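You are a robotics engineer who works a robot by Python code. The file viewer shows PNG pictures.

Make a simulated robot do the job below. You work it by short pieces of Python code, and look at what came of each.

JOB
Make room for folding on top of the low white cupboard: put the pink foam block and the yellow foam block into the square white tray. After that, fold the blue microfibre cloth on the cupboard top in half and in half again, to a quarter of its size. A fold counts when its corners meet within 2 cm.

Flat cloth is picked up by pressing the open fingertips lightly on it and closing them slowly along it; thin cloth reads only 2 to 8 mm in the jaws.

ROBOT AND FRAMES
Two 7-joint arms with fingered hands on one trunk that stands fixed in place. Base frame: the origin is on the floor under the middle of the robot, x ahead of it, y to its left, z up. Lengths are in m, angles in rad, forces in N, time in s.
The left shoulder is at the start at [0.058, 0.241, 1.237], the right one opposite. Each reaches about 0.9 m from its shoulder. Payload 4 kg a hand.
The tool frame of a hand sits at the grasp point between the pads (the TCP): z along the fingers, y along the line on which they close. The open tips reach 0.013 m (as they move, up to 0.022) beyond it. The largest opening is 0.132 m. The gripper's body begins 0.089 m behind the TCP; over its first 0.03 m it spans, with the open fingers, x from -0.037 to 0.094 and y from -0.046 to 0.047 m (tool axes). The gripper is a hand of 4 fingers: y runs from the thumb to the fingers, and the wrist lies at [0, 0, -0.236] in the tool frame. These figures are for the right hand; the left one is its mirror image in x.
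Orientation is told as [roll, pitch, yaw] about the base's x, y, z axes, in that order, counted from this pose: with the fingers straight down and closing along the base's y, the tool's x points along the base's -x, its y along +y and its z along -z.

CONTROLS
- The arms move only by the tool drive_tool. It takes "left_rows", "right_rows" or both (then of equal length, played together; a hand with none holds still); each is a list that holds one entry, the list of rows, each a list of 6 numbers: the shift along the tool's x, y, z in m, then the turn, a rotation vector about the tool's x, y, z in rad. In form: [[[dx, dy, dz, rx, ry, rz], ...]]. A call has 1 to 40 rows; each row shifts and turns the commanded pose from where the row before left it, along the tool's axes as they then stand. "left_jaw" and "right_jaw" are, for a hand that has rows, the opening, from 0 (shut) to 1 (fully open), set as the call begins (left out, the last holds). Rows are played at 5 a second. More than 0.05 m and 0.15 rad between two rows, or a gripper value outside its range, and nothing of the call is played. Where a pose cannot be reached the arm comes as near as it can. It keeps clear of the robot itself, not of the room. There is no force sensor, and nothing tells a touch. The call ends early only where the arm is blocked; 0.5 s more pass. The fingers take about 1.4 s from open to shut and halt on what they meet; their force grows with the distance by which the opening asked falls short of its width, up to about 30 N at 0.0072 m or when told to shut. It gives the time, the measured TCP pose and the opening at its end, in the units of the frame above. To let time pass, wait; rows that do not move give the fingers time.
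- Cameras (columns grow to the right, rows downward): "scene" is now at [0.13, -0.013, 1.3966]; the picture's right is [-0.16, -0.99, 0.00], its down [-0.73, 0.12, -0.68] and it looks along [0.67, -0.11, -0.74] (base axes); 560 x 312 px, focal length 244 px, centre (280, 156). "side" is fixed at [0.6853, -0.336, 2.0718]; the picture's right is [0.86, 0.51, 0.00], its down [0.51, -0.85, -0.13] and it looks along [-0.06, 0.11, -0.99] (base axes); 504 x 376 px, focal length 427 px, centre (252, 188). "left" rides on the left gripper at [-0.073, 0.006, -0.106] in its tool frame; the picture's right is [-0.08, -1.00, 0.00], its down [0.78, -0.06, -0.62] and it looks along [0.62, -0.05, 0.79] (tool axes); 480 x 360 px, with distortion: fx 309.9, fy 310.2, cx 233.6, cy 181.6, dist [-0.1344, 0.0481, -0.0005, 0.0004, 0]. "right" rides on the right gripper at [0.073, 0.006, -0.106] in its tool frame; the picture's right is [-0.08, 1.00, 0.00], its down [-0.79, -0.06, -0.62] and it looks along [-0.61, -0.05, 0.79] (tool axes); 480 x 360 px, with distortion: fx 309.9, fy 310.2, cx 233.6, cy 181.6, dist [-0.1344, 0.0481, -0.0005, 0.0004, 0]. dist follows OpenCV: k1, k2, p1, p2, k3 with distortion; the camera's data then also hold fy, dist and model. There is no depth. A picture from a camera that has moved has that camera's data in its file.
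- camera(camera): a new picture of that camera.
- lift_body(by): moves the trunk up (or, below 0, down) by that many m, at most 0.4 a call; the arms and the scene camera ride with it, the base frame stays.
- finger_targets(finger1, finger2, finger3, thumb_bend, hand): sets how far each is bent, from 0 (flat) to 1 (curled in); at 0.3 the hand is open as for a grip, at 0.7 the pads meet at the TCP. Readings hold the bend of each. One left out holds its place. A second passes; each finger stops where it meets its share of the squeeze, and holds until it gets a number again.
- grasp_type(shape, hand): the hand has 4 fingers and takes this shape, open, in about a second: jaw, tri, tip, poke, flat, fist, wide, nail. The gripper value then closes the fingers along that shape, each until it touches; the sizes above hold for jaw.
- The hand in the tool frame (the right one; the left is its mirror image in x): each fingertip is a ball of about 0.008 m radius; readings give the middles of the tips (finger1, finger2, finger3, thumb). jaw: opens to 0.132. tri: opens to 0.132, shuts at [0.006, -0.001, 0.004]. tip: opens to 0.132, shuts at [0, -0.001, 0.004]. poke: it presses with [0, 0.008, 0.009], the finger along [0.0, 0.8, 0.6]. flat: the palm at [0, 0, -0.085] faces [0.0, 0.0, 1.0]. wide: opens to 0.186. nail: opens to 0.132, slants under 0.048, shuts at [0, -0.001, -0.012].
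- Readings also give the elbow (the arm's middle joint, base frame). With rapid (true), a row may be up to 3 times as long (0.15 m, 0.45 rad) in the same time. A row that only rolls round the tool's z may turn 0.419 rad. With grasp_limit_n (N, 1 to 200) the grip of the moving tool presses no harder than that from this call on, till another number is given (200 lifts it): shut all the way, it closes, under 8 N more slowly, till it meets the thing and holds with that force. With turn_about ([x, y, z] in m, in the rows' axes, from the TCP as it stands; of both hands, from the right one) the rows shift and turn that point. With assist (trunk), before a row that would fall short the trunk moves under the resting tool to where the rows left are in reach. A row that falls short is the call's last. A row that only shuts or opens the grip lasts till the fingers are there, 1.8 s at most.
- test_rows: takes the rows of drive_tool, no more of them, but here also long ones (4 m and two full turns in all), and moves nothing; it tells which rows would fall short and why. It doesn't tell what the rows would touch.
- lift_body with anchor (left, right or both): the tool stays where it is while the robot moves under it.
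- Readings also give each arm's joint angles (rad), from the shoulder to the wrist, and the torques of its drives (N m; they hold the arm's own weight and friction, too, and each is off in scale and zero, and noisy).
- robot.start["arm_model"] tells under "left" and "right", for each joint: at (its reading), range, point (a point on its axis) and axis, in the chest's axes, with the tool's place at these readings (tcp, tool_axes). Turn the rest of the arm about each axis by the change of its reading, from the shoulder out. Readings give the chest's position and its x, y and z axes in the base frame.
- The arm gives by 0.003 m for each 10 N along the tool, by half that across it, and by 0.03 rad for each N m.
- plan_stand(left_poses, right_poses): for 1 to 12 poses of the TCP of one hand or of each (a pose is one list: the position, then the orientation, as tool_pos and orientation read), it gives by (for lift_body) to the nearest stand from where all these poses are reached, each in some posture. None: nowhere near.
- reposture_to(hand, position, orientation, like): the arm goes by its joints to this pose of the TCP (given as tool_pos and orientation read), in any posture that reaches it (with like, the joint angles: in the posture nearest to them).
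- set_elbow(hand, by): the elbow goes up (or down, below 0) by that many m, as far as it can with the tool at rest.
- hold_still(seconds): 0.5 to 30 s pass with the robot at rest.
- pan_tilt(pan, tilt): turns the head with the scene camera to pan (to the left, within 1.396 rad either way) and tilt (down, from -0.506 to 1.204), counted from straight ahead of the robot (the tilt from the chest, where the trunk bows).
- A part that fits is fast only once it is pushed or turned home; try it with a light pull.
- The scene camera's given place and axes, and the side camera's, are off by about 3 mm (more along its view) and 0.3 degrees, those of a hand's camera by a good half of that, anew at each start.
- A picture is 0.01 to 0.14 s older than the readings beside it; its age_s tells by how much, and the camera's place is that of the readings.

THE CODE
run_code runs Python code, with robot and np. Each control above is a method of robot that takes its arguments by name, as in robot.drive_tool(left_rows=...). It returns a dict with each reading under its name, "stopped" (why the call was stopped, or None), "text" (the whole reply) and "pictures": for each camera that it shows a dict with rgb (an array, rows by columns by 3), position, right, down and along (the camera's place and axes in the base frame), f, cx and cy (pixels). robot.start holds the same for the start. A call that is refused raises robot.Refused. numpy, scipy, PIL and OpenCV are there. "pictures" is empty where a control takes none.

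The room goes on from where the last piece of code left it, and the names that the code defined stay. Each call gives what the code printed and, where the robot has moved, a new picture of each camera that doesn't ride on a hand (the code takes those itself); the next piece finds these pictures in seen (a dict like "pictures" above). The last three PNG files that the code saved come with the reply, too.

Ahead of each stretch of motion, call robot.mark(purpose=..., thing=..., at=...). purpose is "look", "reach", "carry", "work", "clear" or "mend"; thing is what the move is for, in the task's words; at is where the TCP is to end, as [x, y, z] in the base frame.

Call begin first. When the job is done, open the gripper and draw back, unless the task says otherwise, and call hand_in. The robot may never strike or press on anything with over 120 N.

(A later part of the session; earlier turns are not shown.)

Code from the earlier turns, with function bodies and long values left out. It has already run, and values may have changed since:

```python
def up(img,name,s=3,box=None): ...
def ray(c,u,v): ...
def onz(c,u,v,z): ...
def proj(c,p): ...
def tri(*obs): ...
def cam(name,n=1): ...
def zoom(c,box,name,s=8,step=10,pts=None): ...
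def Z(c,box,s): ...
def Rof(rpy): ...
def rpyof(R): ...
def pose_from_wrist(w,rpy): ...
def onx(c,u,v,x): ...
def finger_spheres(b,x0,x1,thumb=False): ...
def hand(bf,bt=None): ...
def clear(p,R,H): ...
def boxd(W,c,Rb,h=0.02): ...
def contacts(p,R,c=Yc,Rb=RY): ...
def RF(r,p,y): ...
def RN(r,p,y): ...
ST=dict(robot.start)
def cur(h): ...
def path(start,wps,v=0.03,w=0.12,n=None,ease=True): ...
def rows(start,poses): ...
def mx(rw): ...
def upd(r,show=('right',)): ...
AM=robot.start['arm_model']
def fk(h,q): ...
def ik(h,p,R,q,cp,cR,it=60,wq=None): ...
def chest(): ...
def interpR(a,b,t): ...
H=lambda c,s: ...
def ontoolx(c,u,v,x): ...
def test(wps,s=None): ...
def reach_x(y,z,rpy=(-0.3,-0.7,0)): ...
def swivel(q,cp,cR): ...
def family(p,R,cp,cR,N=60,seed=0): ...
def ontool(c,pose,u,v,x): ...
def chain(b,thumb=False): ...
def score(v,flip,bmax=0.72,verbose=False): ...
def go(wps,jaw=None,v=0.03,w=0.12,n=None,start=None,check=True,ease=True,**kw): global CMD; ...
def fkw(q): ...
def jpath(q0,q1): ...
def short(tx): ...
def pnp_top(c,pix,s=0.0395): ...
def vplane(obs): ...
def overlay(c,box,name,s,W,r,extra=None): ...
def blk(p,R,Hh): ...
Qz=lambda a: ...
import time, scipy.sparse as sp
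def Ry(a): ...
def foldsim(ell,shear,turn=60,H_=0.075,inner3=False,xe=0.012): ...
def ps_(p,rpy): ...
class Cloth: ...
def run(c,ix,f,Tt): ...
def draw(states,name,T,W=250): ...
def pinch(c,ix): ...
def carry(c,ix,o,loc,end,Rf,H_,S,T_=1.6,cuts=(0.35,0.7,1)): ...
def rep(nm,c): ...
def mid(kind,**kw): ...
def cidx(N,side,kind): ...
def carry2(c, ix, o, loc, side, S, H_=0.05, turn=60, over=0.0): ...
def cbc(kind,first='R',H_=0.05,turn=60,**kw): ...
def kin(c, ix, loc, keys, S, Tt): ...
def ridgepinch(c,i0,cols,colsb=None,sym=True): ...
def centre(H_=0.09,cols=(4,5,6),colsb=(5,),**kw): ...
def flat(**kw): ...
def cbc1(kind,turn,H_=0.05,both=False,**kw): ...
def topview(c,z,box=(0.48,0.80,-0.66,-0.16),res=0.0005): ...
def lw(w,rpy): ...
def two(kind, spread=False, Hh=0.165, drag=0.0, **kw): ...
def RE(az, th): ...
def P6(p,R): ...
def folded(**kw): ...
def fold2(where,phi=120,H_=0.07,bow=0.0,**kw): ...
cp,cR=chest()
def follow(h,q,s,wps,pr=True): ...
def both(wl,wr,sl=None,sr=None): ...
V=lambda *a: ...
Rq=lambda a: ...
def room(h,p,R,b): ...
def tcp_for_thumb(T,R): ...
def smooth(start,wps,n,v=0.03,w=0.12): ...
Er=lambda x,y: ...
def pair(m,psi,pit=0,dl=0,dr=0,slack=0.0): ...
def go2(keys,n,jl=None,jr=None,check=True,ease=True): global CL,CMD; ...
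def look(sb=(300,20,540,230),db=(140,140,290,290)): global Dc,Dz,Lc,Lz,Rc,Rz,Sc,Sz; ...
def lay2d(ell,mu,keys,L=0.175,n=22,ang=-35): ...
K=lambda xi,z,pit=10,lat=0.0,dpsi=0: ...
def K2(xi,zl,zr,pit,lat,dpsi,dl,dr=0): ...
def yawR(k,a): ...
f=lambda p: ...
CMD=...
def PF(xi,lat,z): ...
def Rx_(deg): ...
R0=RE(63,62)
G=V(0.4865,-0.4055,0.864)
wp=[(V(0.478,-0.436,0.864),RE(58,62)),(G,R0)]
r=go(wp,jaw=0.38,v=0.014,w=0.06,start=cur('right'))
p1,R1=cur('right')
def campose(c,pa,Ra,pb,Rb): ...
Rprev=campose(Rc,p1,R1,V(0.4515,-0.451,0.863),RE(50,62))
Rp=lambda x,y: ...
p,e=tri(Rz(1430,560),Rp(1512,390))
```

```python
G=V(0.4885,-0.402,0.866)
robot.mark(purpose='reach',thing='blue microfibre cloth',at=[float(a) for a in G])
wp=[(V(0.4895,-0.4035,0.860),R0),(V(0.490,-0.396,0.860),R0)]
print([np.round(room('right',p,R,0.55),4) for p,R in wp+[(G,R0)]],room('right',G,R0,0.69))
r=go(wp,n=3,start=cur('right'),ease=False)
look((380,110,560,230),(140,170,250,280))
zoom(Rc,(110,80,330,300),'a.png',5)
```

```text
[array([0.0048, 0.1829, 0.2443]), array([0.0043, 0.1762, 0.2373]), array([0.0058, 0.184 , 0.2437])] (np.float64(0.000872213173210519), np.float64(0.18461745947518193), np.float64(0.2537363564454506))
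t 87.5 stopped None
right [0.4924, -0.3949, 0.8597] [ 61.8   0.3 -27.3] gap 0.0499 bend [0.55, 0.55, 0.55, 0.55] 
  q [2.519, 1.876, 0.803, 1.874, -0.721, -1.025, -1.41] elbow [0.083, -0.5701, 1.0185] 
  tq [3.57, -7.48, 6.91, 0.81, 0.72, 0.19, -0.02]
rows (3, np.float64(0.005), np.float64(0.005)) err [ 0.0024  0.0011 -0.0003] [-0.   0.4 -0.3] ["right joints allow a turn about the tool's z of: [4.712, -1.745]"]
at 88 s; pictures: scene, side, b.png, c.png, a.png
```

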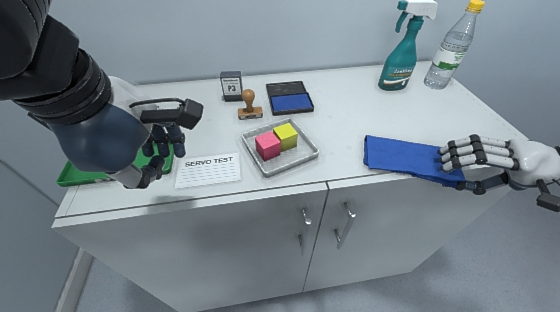

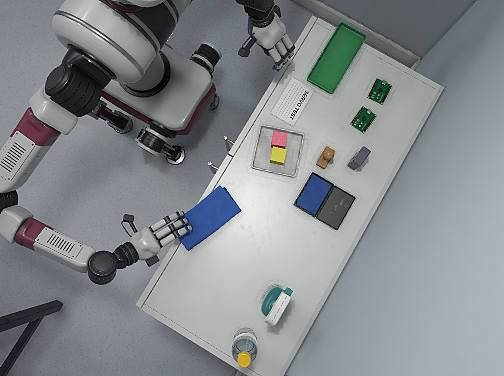

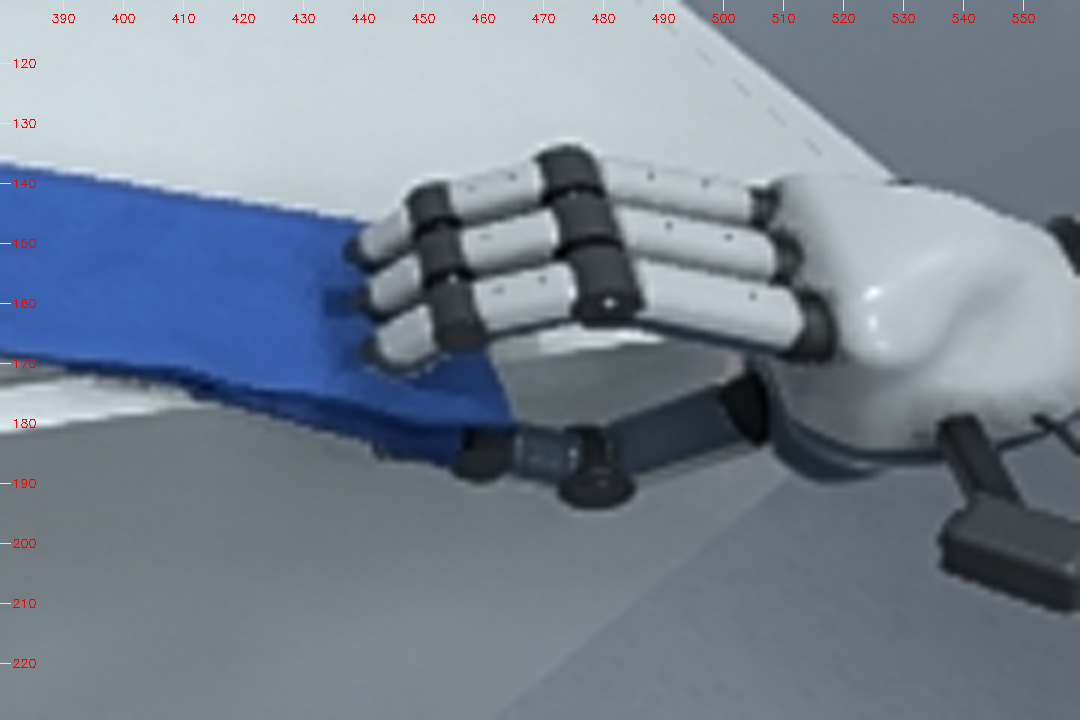

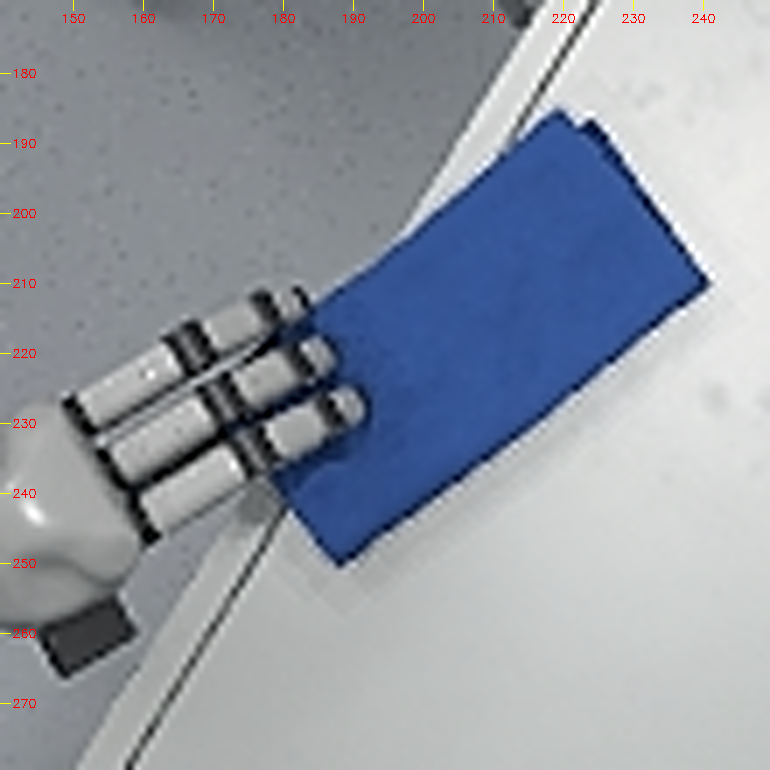

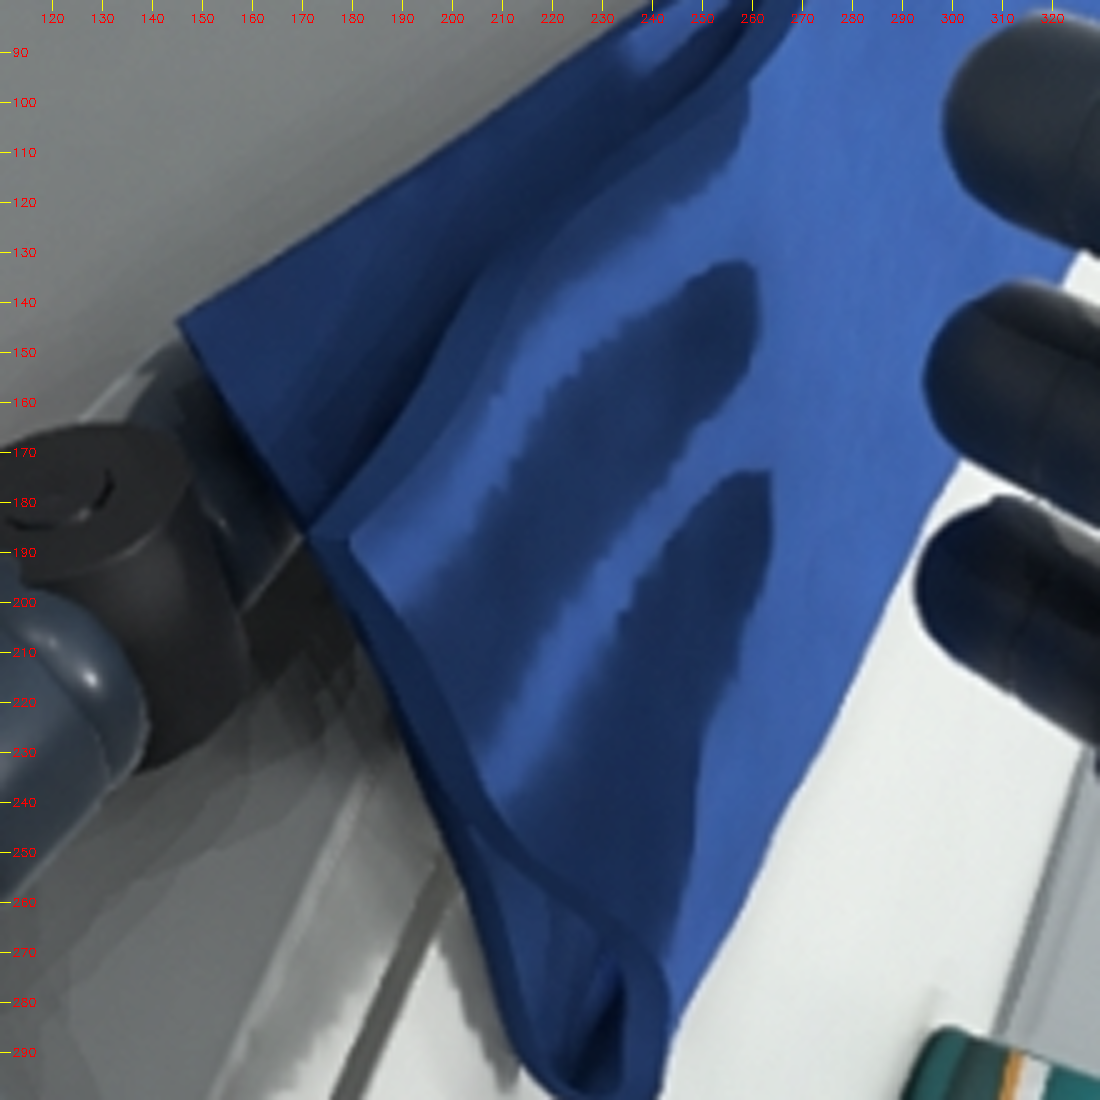

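```python
s=cur('right')
ps=path(s,[(G,R0)],n=2,ease=False)
rw=rows(s,ps)+[[0.]*6]*5
r=upd(robot.drive_tool(right_rows=[rw],right_jaw=0.008,grasp_limit_n=15));CMD=ps[-1]
print(ST['right_fingertips'])
look((380,110,560,230),(140,170,250,280))
zoom(Rc,(130,70,350,310),'a.png',5)
```

```text
t 89.4 stopped None
right [0.4878, -0.4011, 0.8663] [ 61.9  -0.1 -26.8] gap 0.0127 bend [0.67, 0.66, 0.68, 0.66] 
  q [2.519, 1.892, 0.831, 1.864, -0.723, -1.063, -1.415] elbow [0.0771, -0.5724, 1.016] 
  tq [3.74, -8.25, 6.76, 0.69, 0.82, 0.17, -0.07]
[[0.0227, 0.0136, 0.0054], [0.0003, 0.0142, 0.0044], [-0.0233, 0.0114, 0.0047], [-0.0005, -0.0158, 0.0029]]
at 90 s; pictures: scene, side, b.png, c.png, a.png
```

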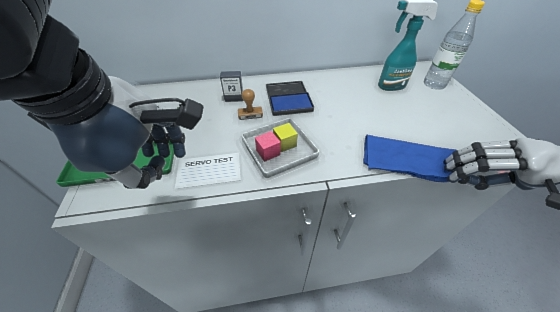

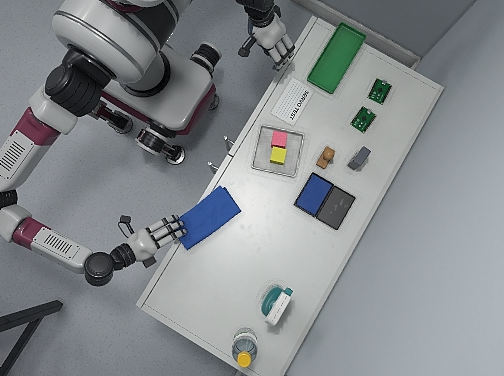

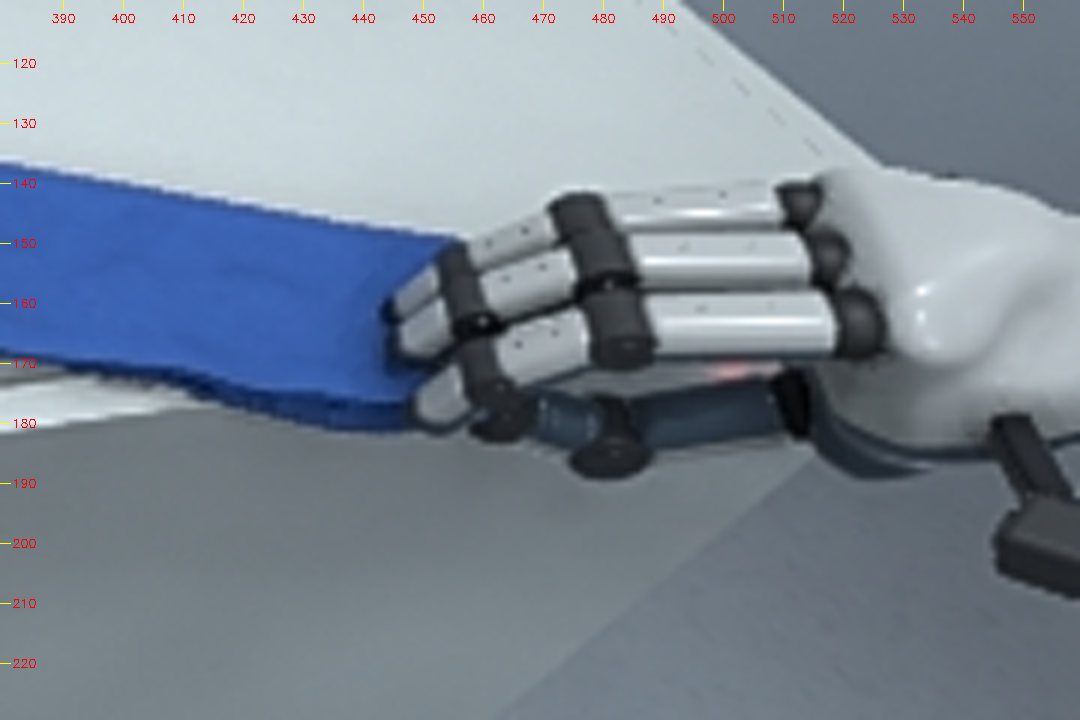

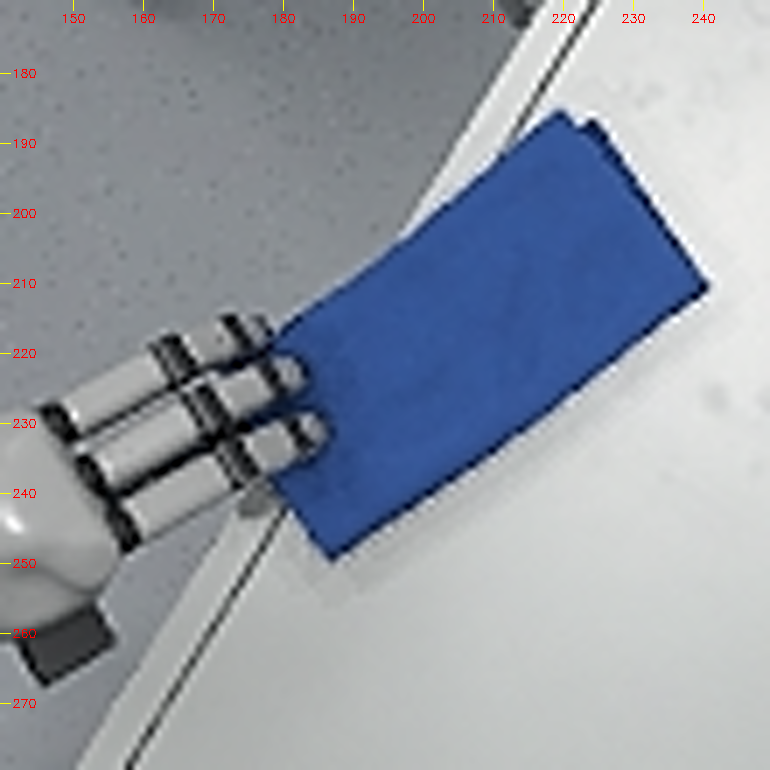

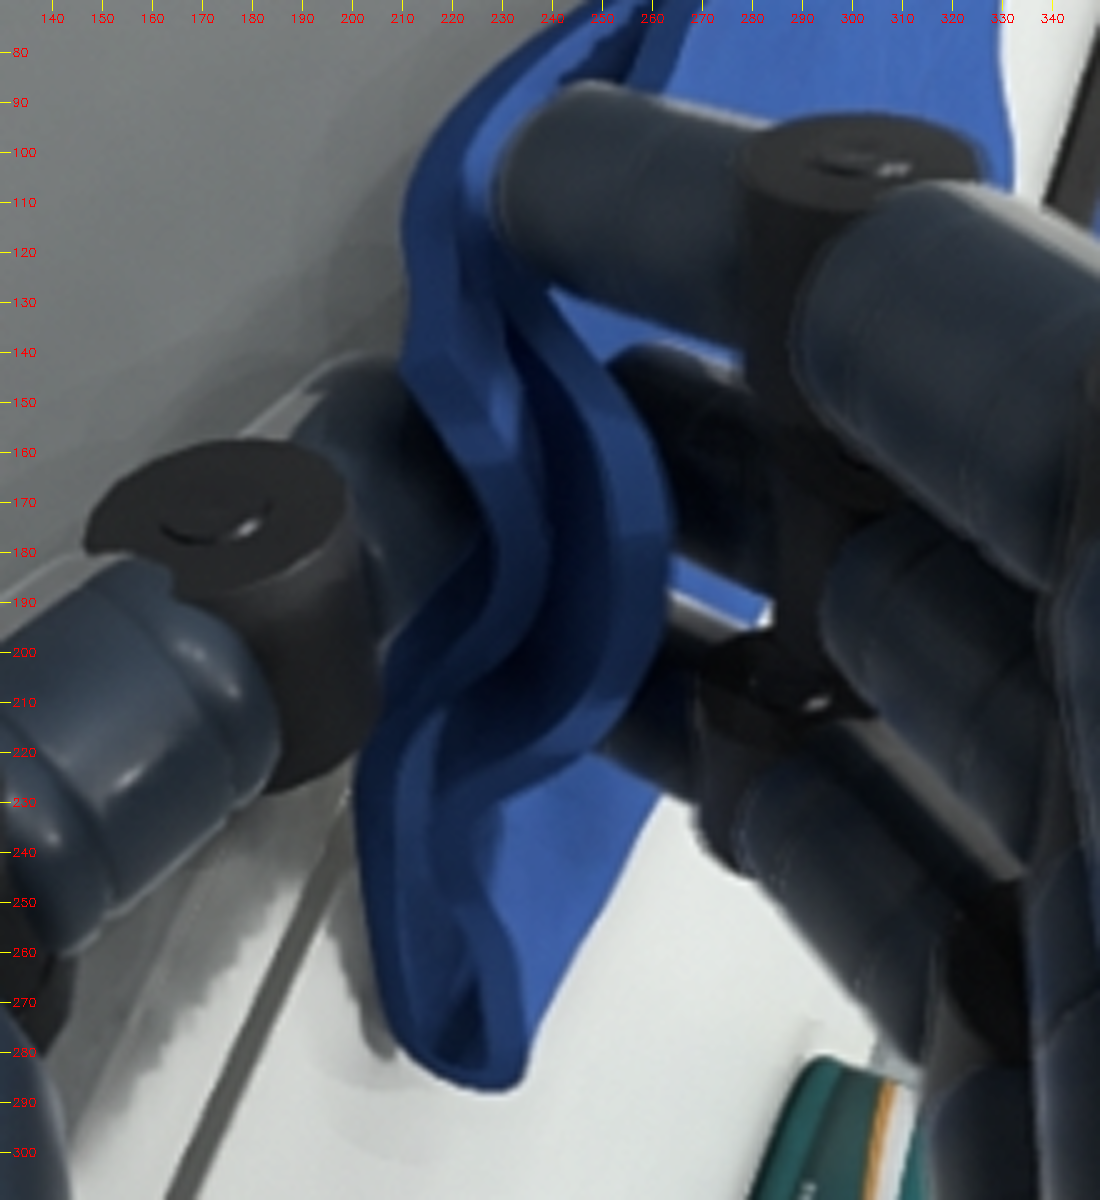

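```python
time.sleep(1.0)
r=robot.camera(camera='right')
print(r['text'][:1500])
look((380,110,560,230),(140,170,250,280))
zoom(Rc,(130,70,350,310),'a.png',5)
```

```text
taken
at 90 s; pictures: b.png, c.png, a.png
```

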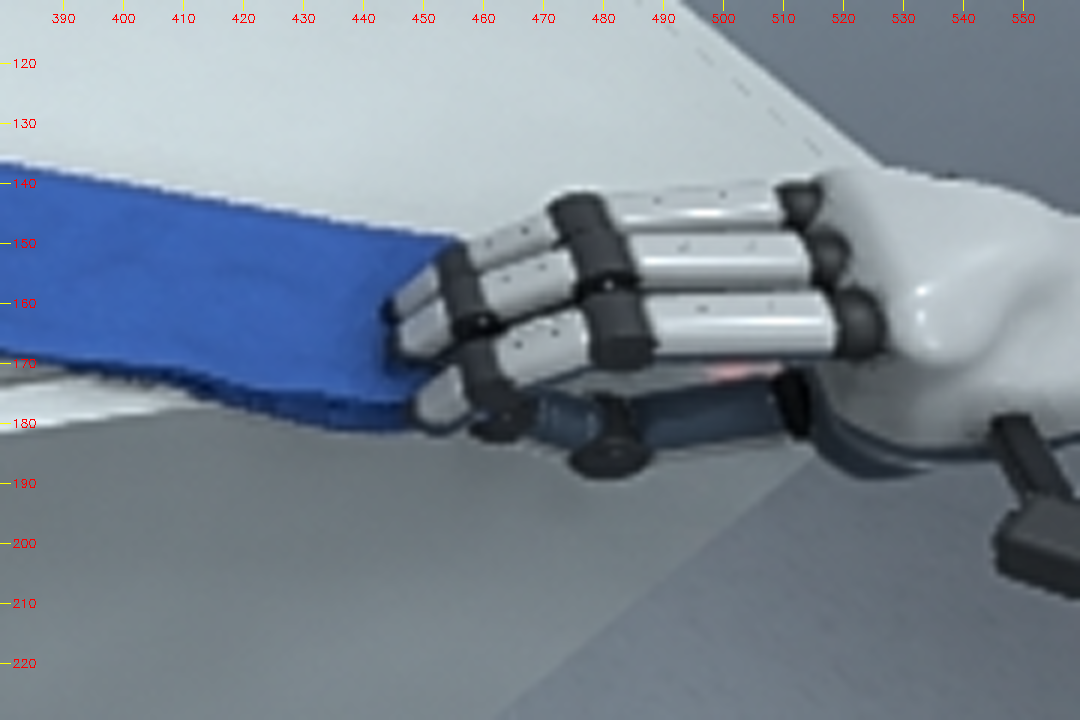

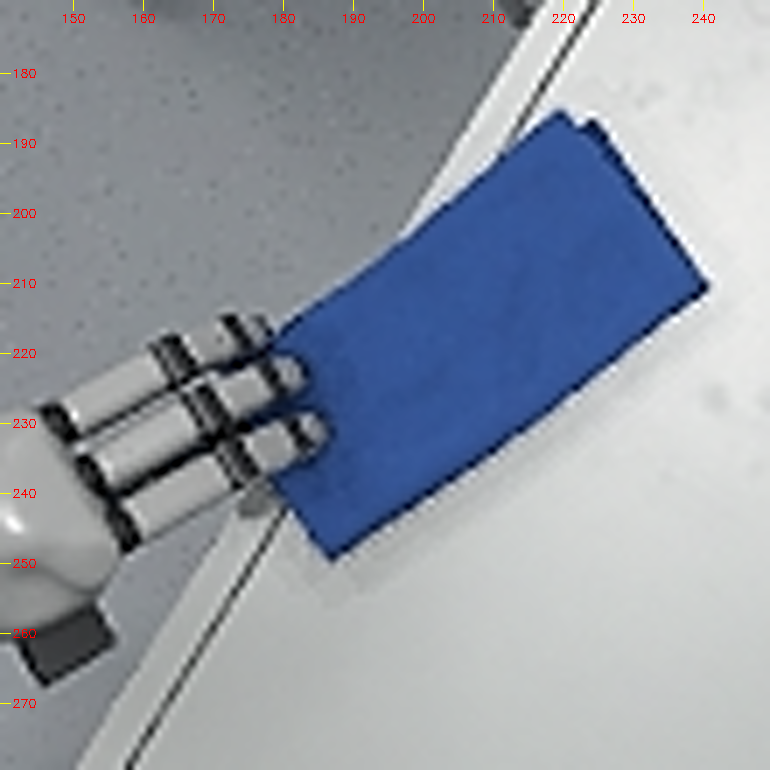

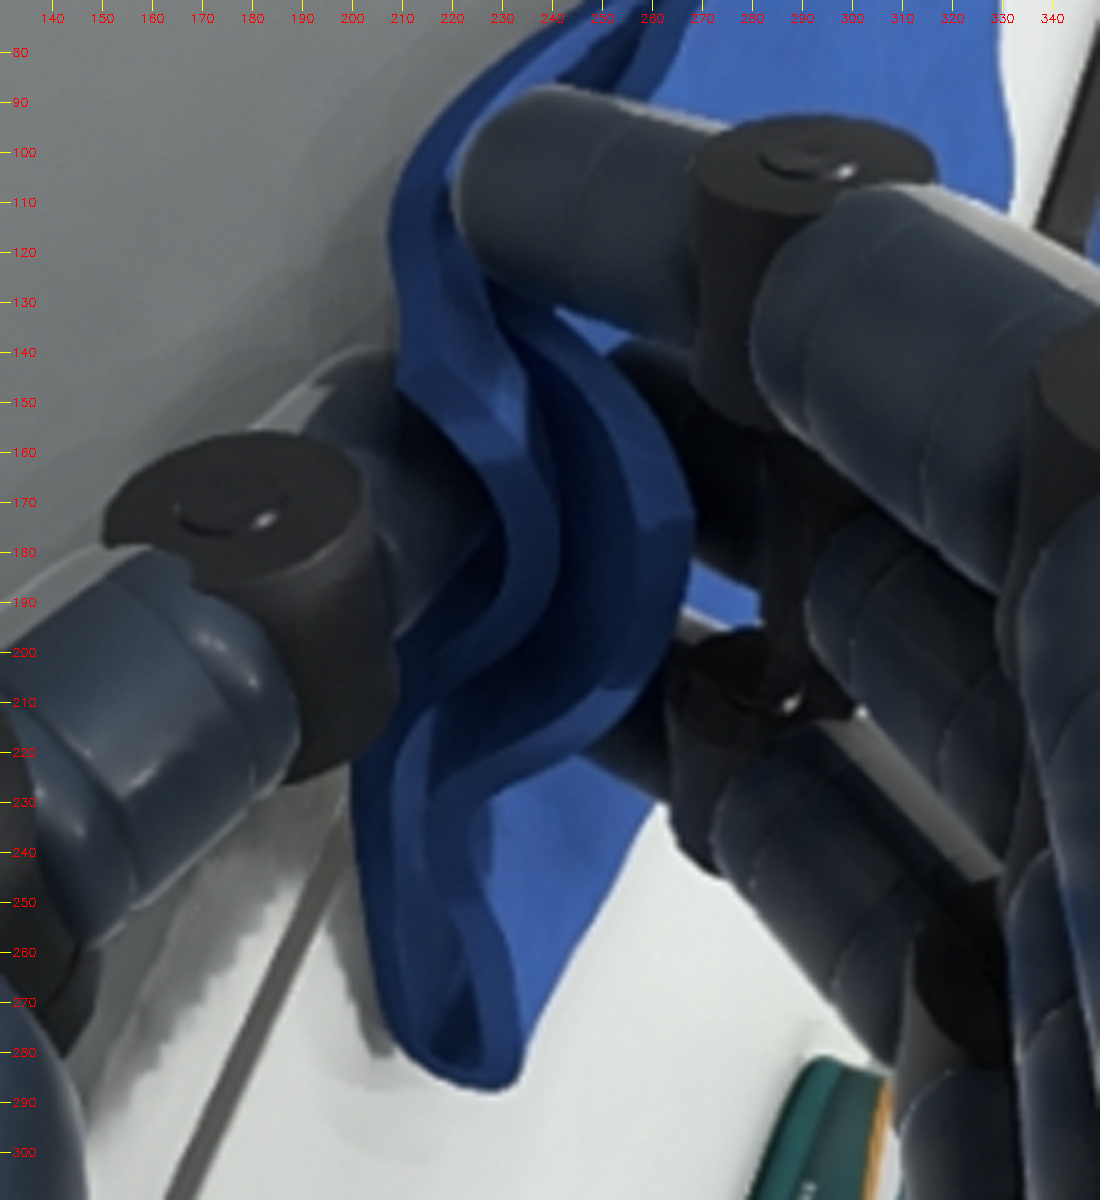

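```python
print(f(cur('right')[0]))
RT=lambda a:Rx_(a)@R0
END=PF(-0.004,0.068,0.890)
robot.mark(purpose='work',thing='blue microfibre cloth',at=[float(a) for a in END])
wp=[(PF(-0.004,-0.062,0.895),RT(14)),(PF(-0.004,-0.035,0.918),RT(38)),(PF(-0.004,0.003,0.926),RT(66))]
r=go(wp,v=0.012,w=0.09,start=CMD)
print(ST['right_fingertips'],f(cur('right')[0]))
look((330,70,510,210),(150,165,260,275))
```

```text
(-0.0032, -0.0726)
t 93.8 stopped None
right [0.5143, -0.3305, 0.9275] [ -3.9  -4.8 -23.9] gap 0.0002 bend [0.76, 0.68, 0.76, 0.7] 
  q [2.477, 1.141, 1.164, 2.108, -1.424, -1.595, -0.23] elbow [0.2882, -0.544, 1.1628] 
  tq [10.32, -4.96, 5.78, -2.36, -0.09, 0.0, -0.05]
rows (15, np.float64(0.011), np.float64(0.087)) err [-0.0011  0.0002  0.0015] [-0.1 -0.2  0.1] ["right joints allow a turn about the tool's z of: [3.142, -2.793]"]
[[0.0221, -0.0052, 0.0004], [-0.0002, 0.011, 0.0056], [-0.0227, -0.0055, 0.0023], [-0.0002, -0.0077, 0.0038]] (-0.0051, 0.0028)
at 94 s; pictures: scene, side, a.png, b.png, c.png
```

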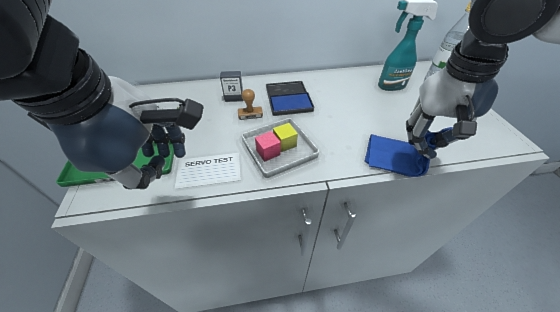

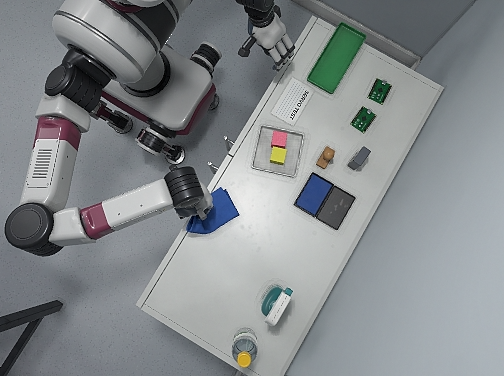

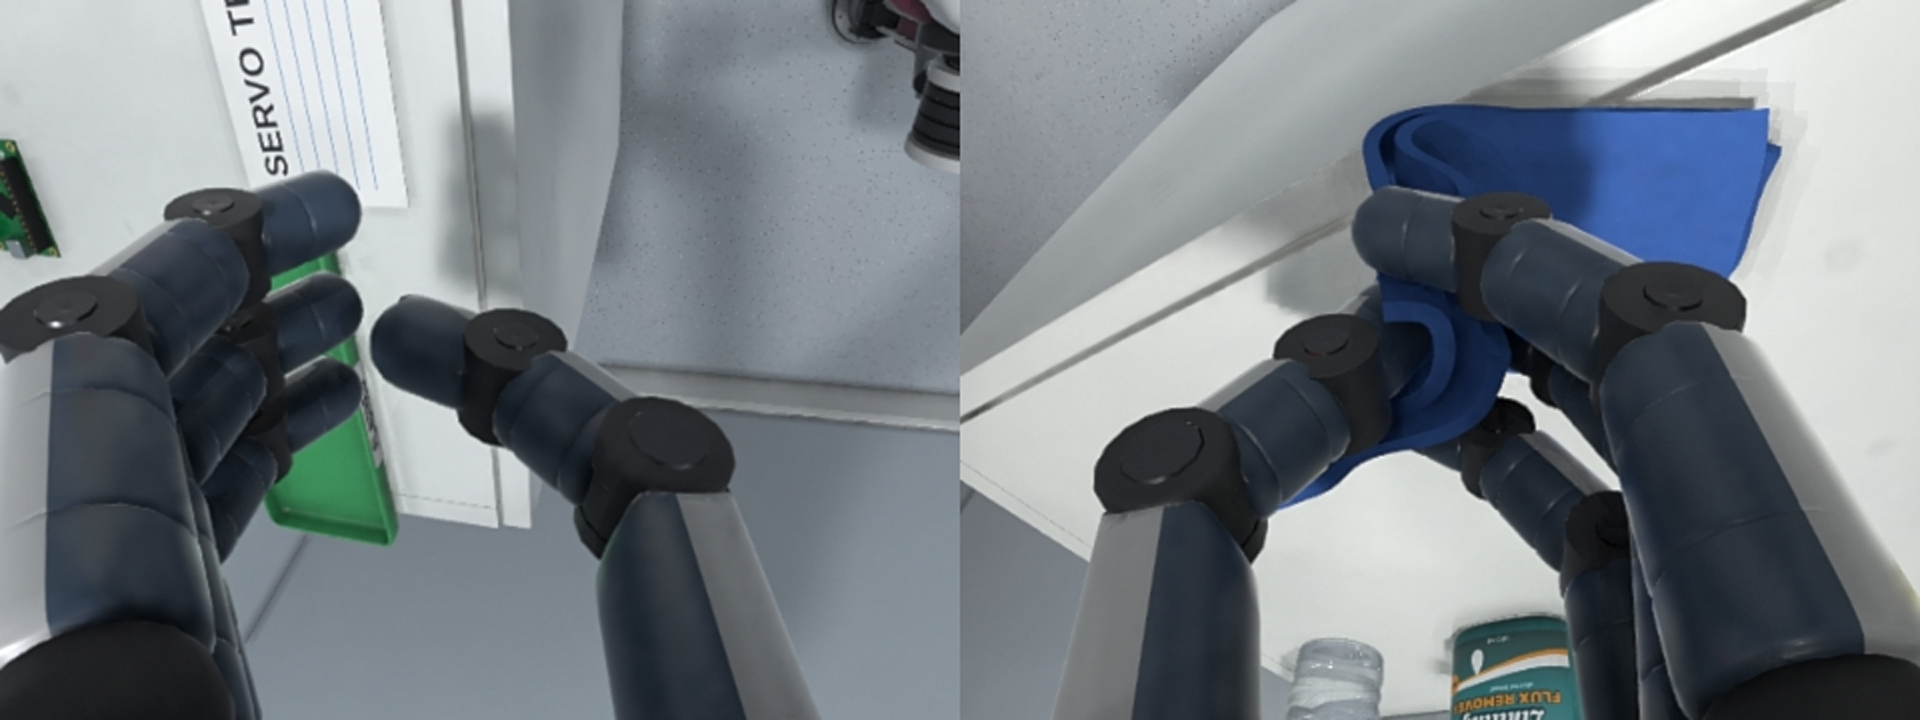

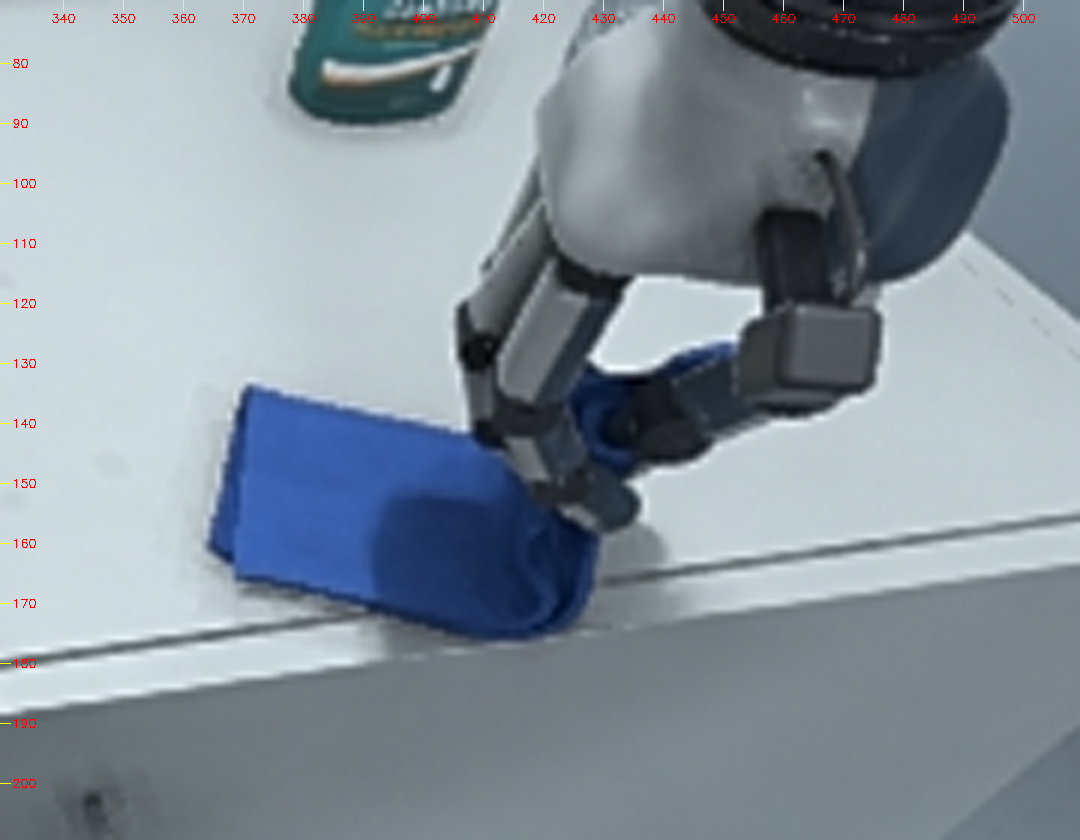

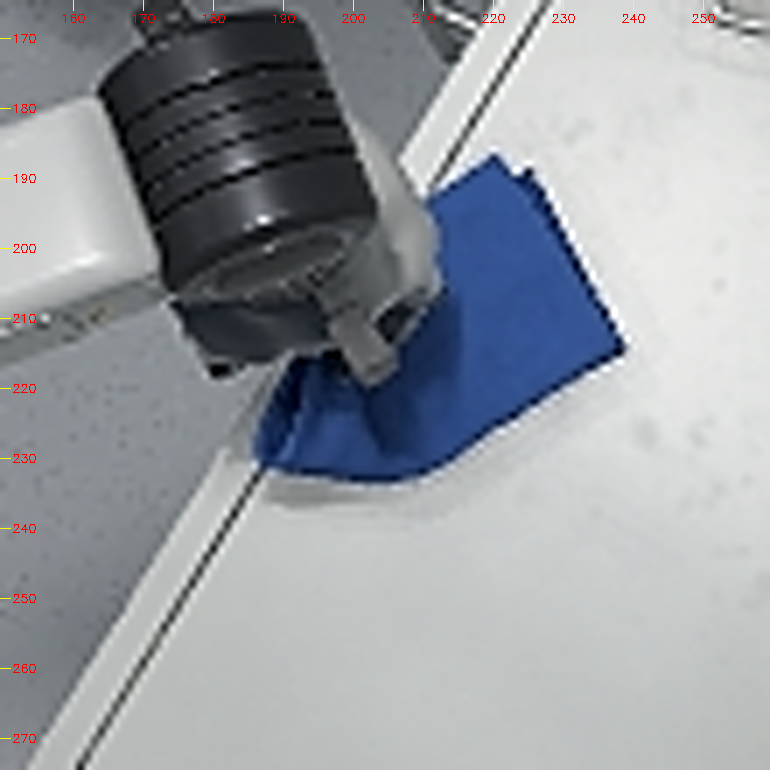

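```python
p,e=tri((Dc,187,230.5),(Sc,449,127.5));print('CR',p,e,f(p))
r=upd(robot.finger_targets(finger3=0.62,hand='right'))
print(ST['right_fingertips'])
look((330,70,510,210),(150,165,260,275))
```

```text
CR [ 0.5297 -0.3896  0.9415] [0.0102, 0.0102] (0.0313, -0.0462)
t 95.1 stopped None
right [0.5145, -0.3303, 0.927] [ -3.9  -4.8 -23.9] gap 0.0081 bend [0.76, 0.67, 0.7, 0.7] 
  q [2.475, 1.141, 1.162, 2.108, -1.424, -1.593, -0.23] elbow [0.288, -0.5394, 1.1611] 
  tq [10.83, -4.48, 6.05, -2.11, -0.02, -0.06, -0.09]
[[0.0221, -0.0052, 0.0004], [0.0002, 0.0125, 0.0066], [-0.0236, 0.0085, 0.0026], [-0.0005, -0.0077, 0.0031]]
at 96 s; pictures: scene, side, a.png, b.png, c.png
```

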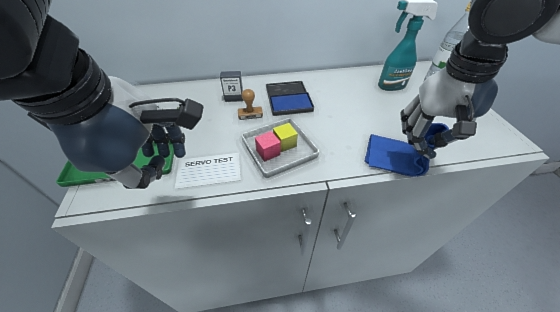

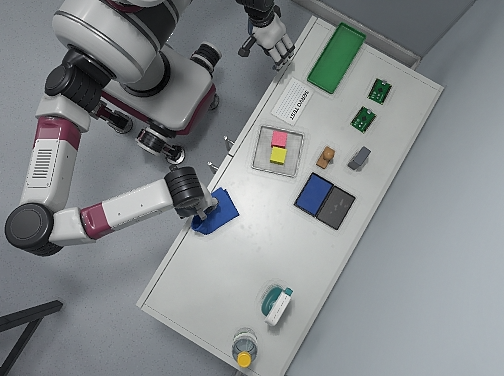

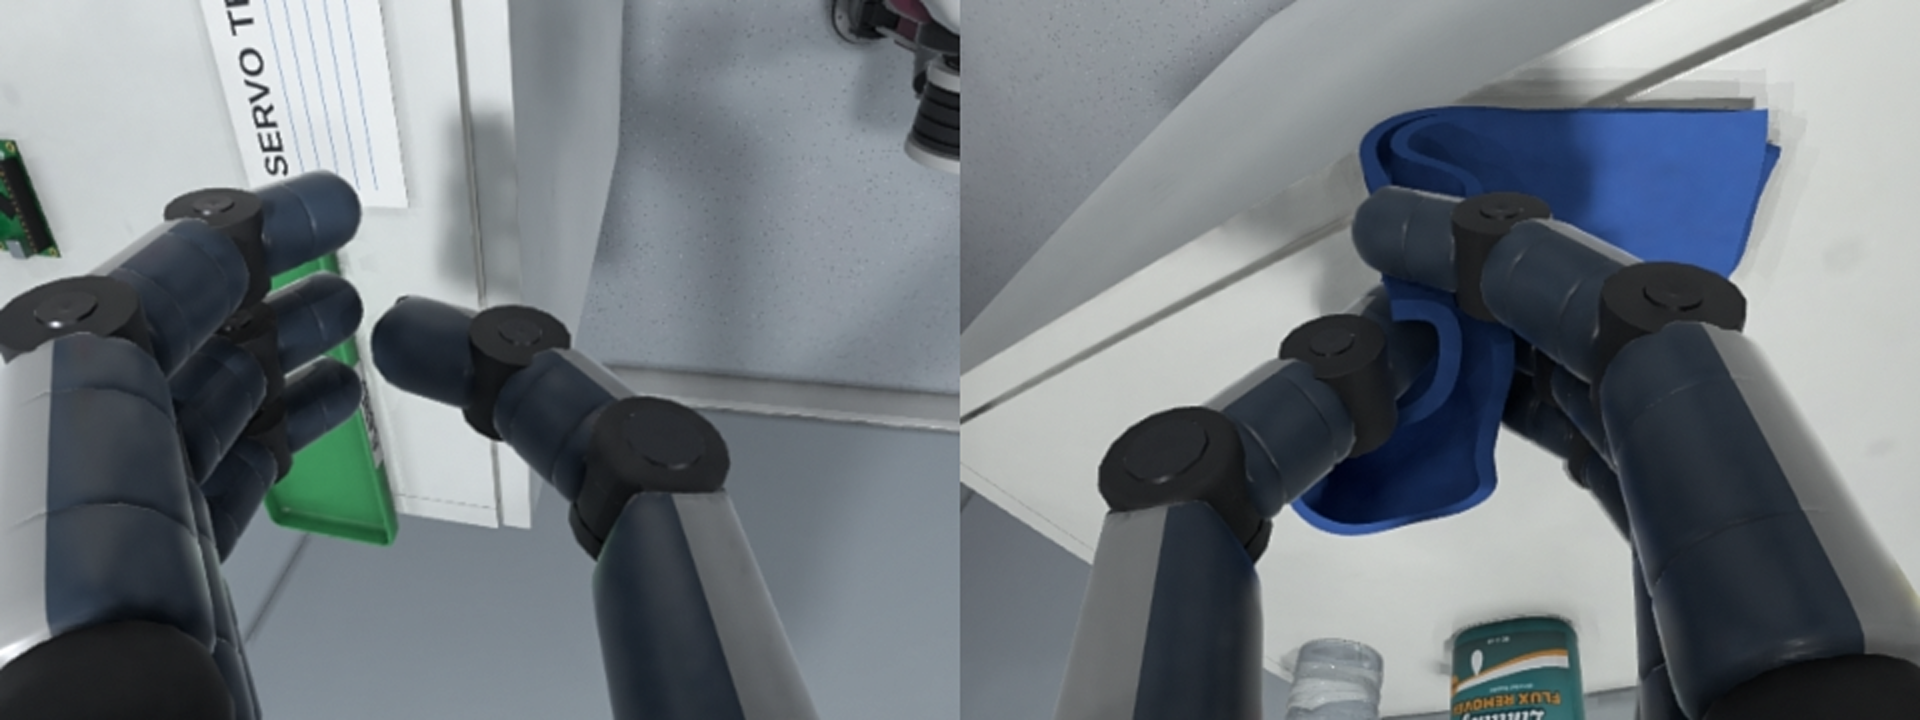

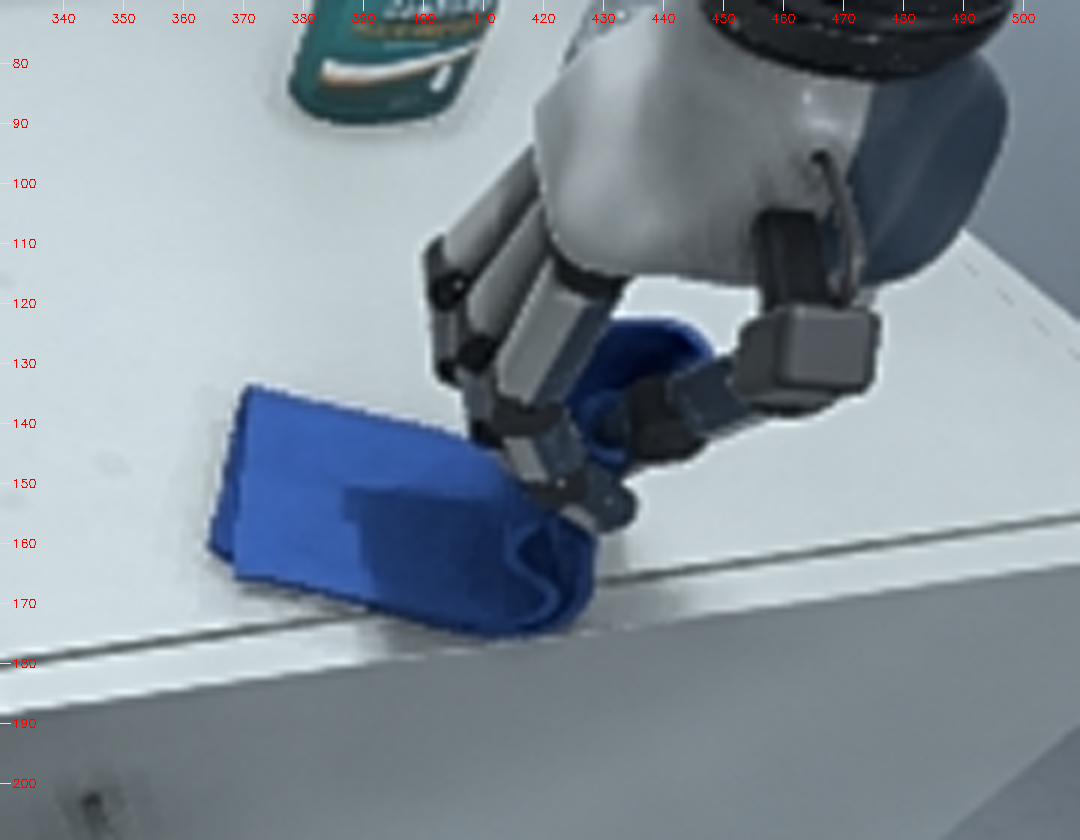

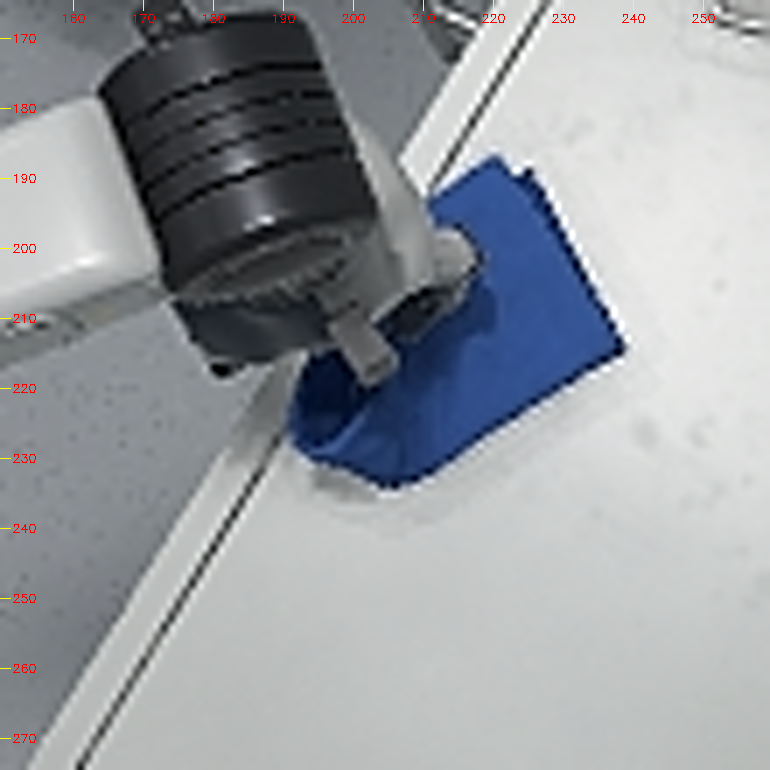

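```python
zoom(Rc,(190,30,430,160),'a.png',6)
zoom(Dc,(205,178,250,223),'c.png',20)
zoom(Sc,(355,125,400,175),'b.png',18)
```

```text
at 96 s; pictures: a.png, c.png, b.png
```

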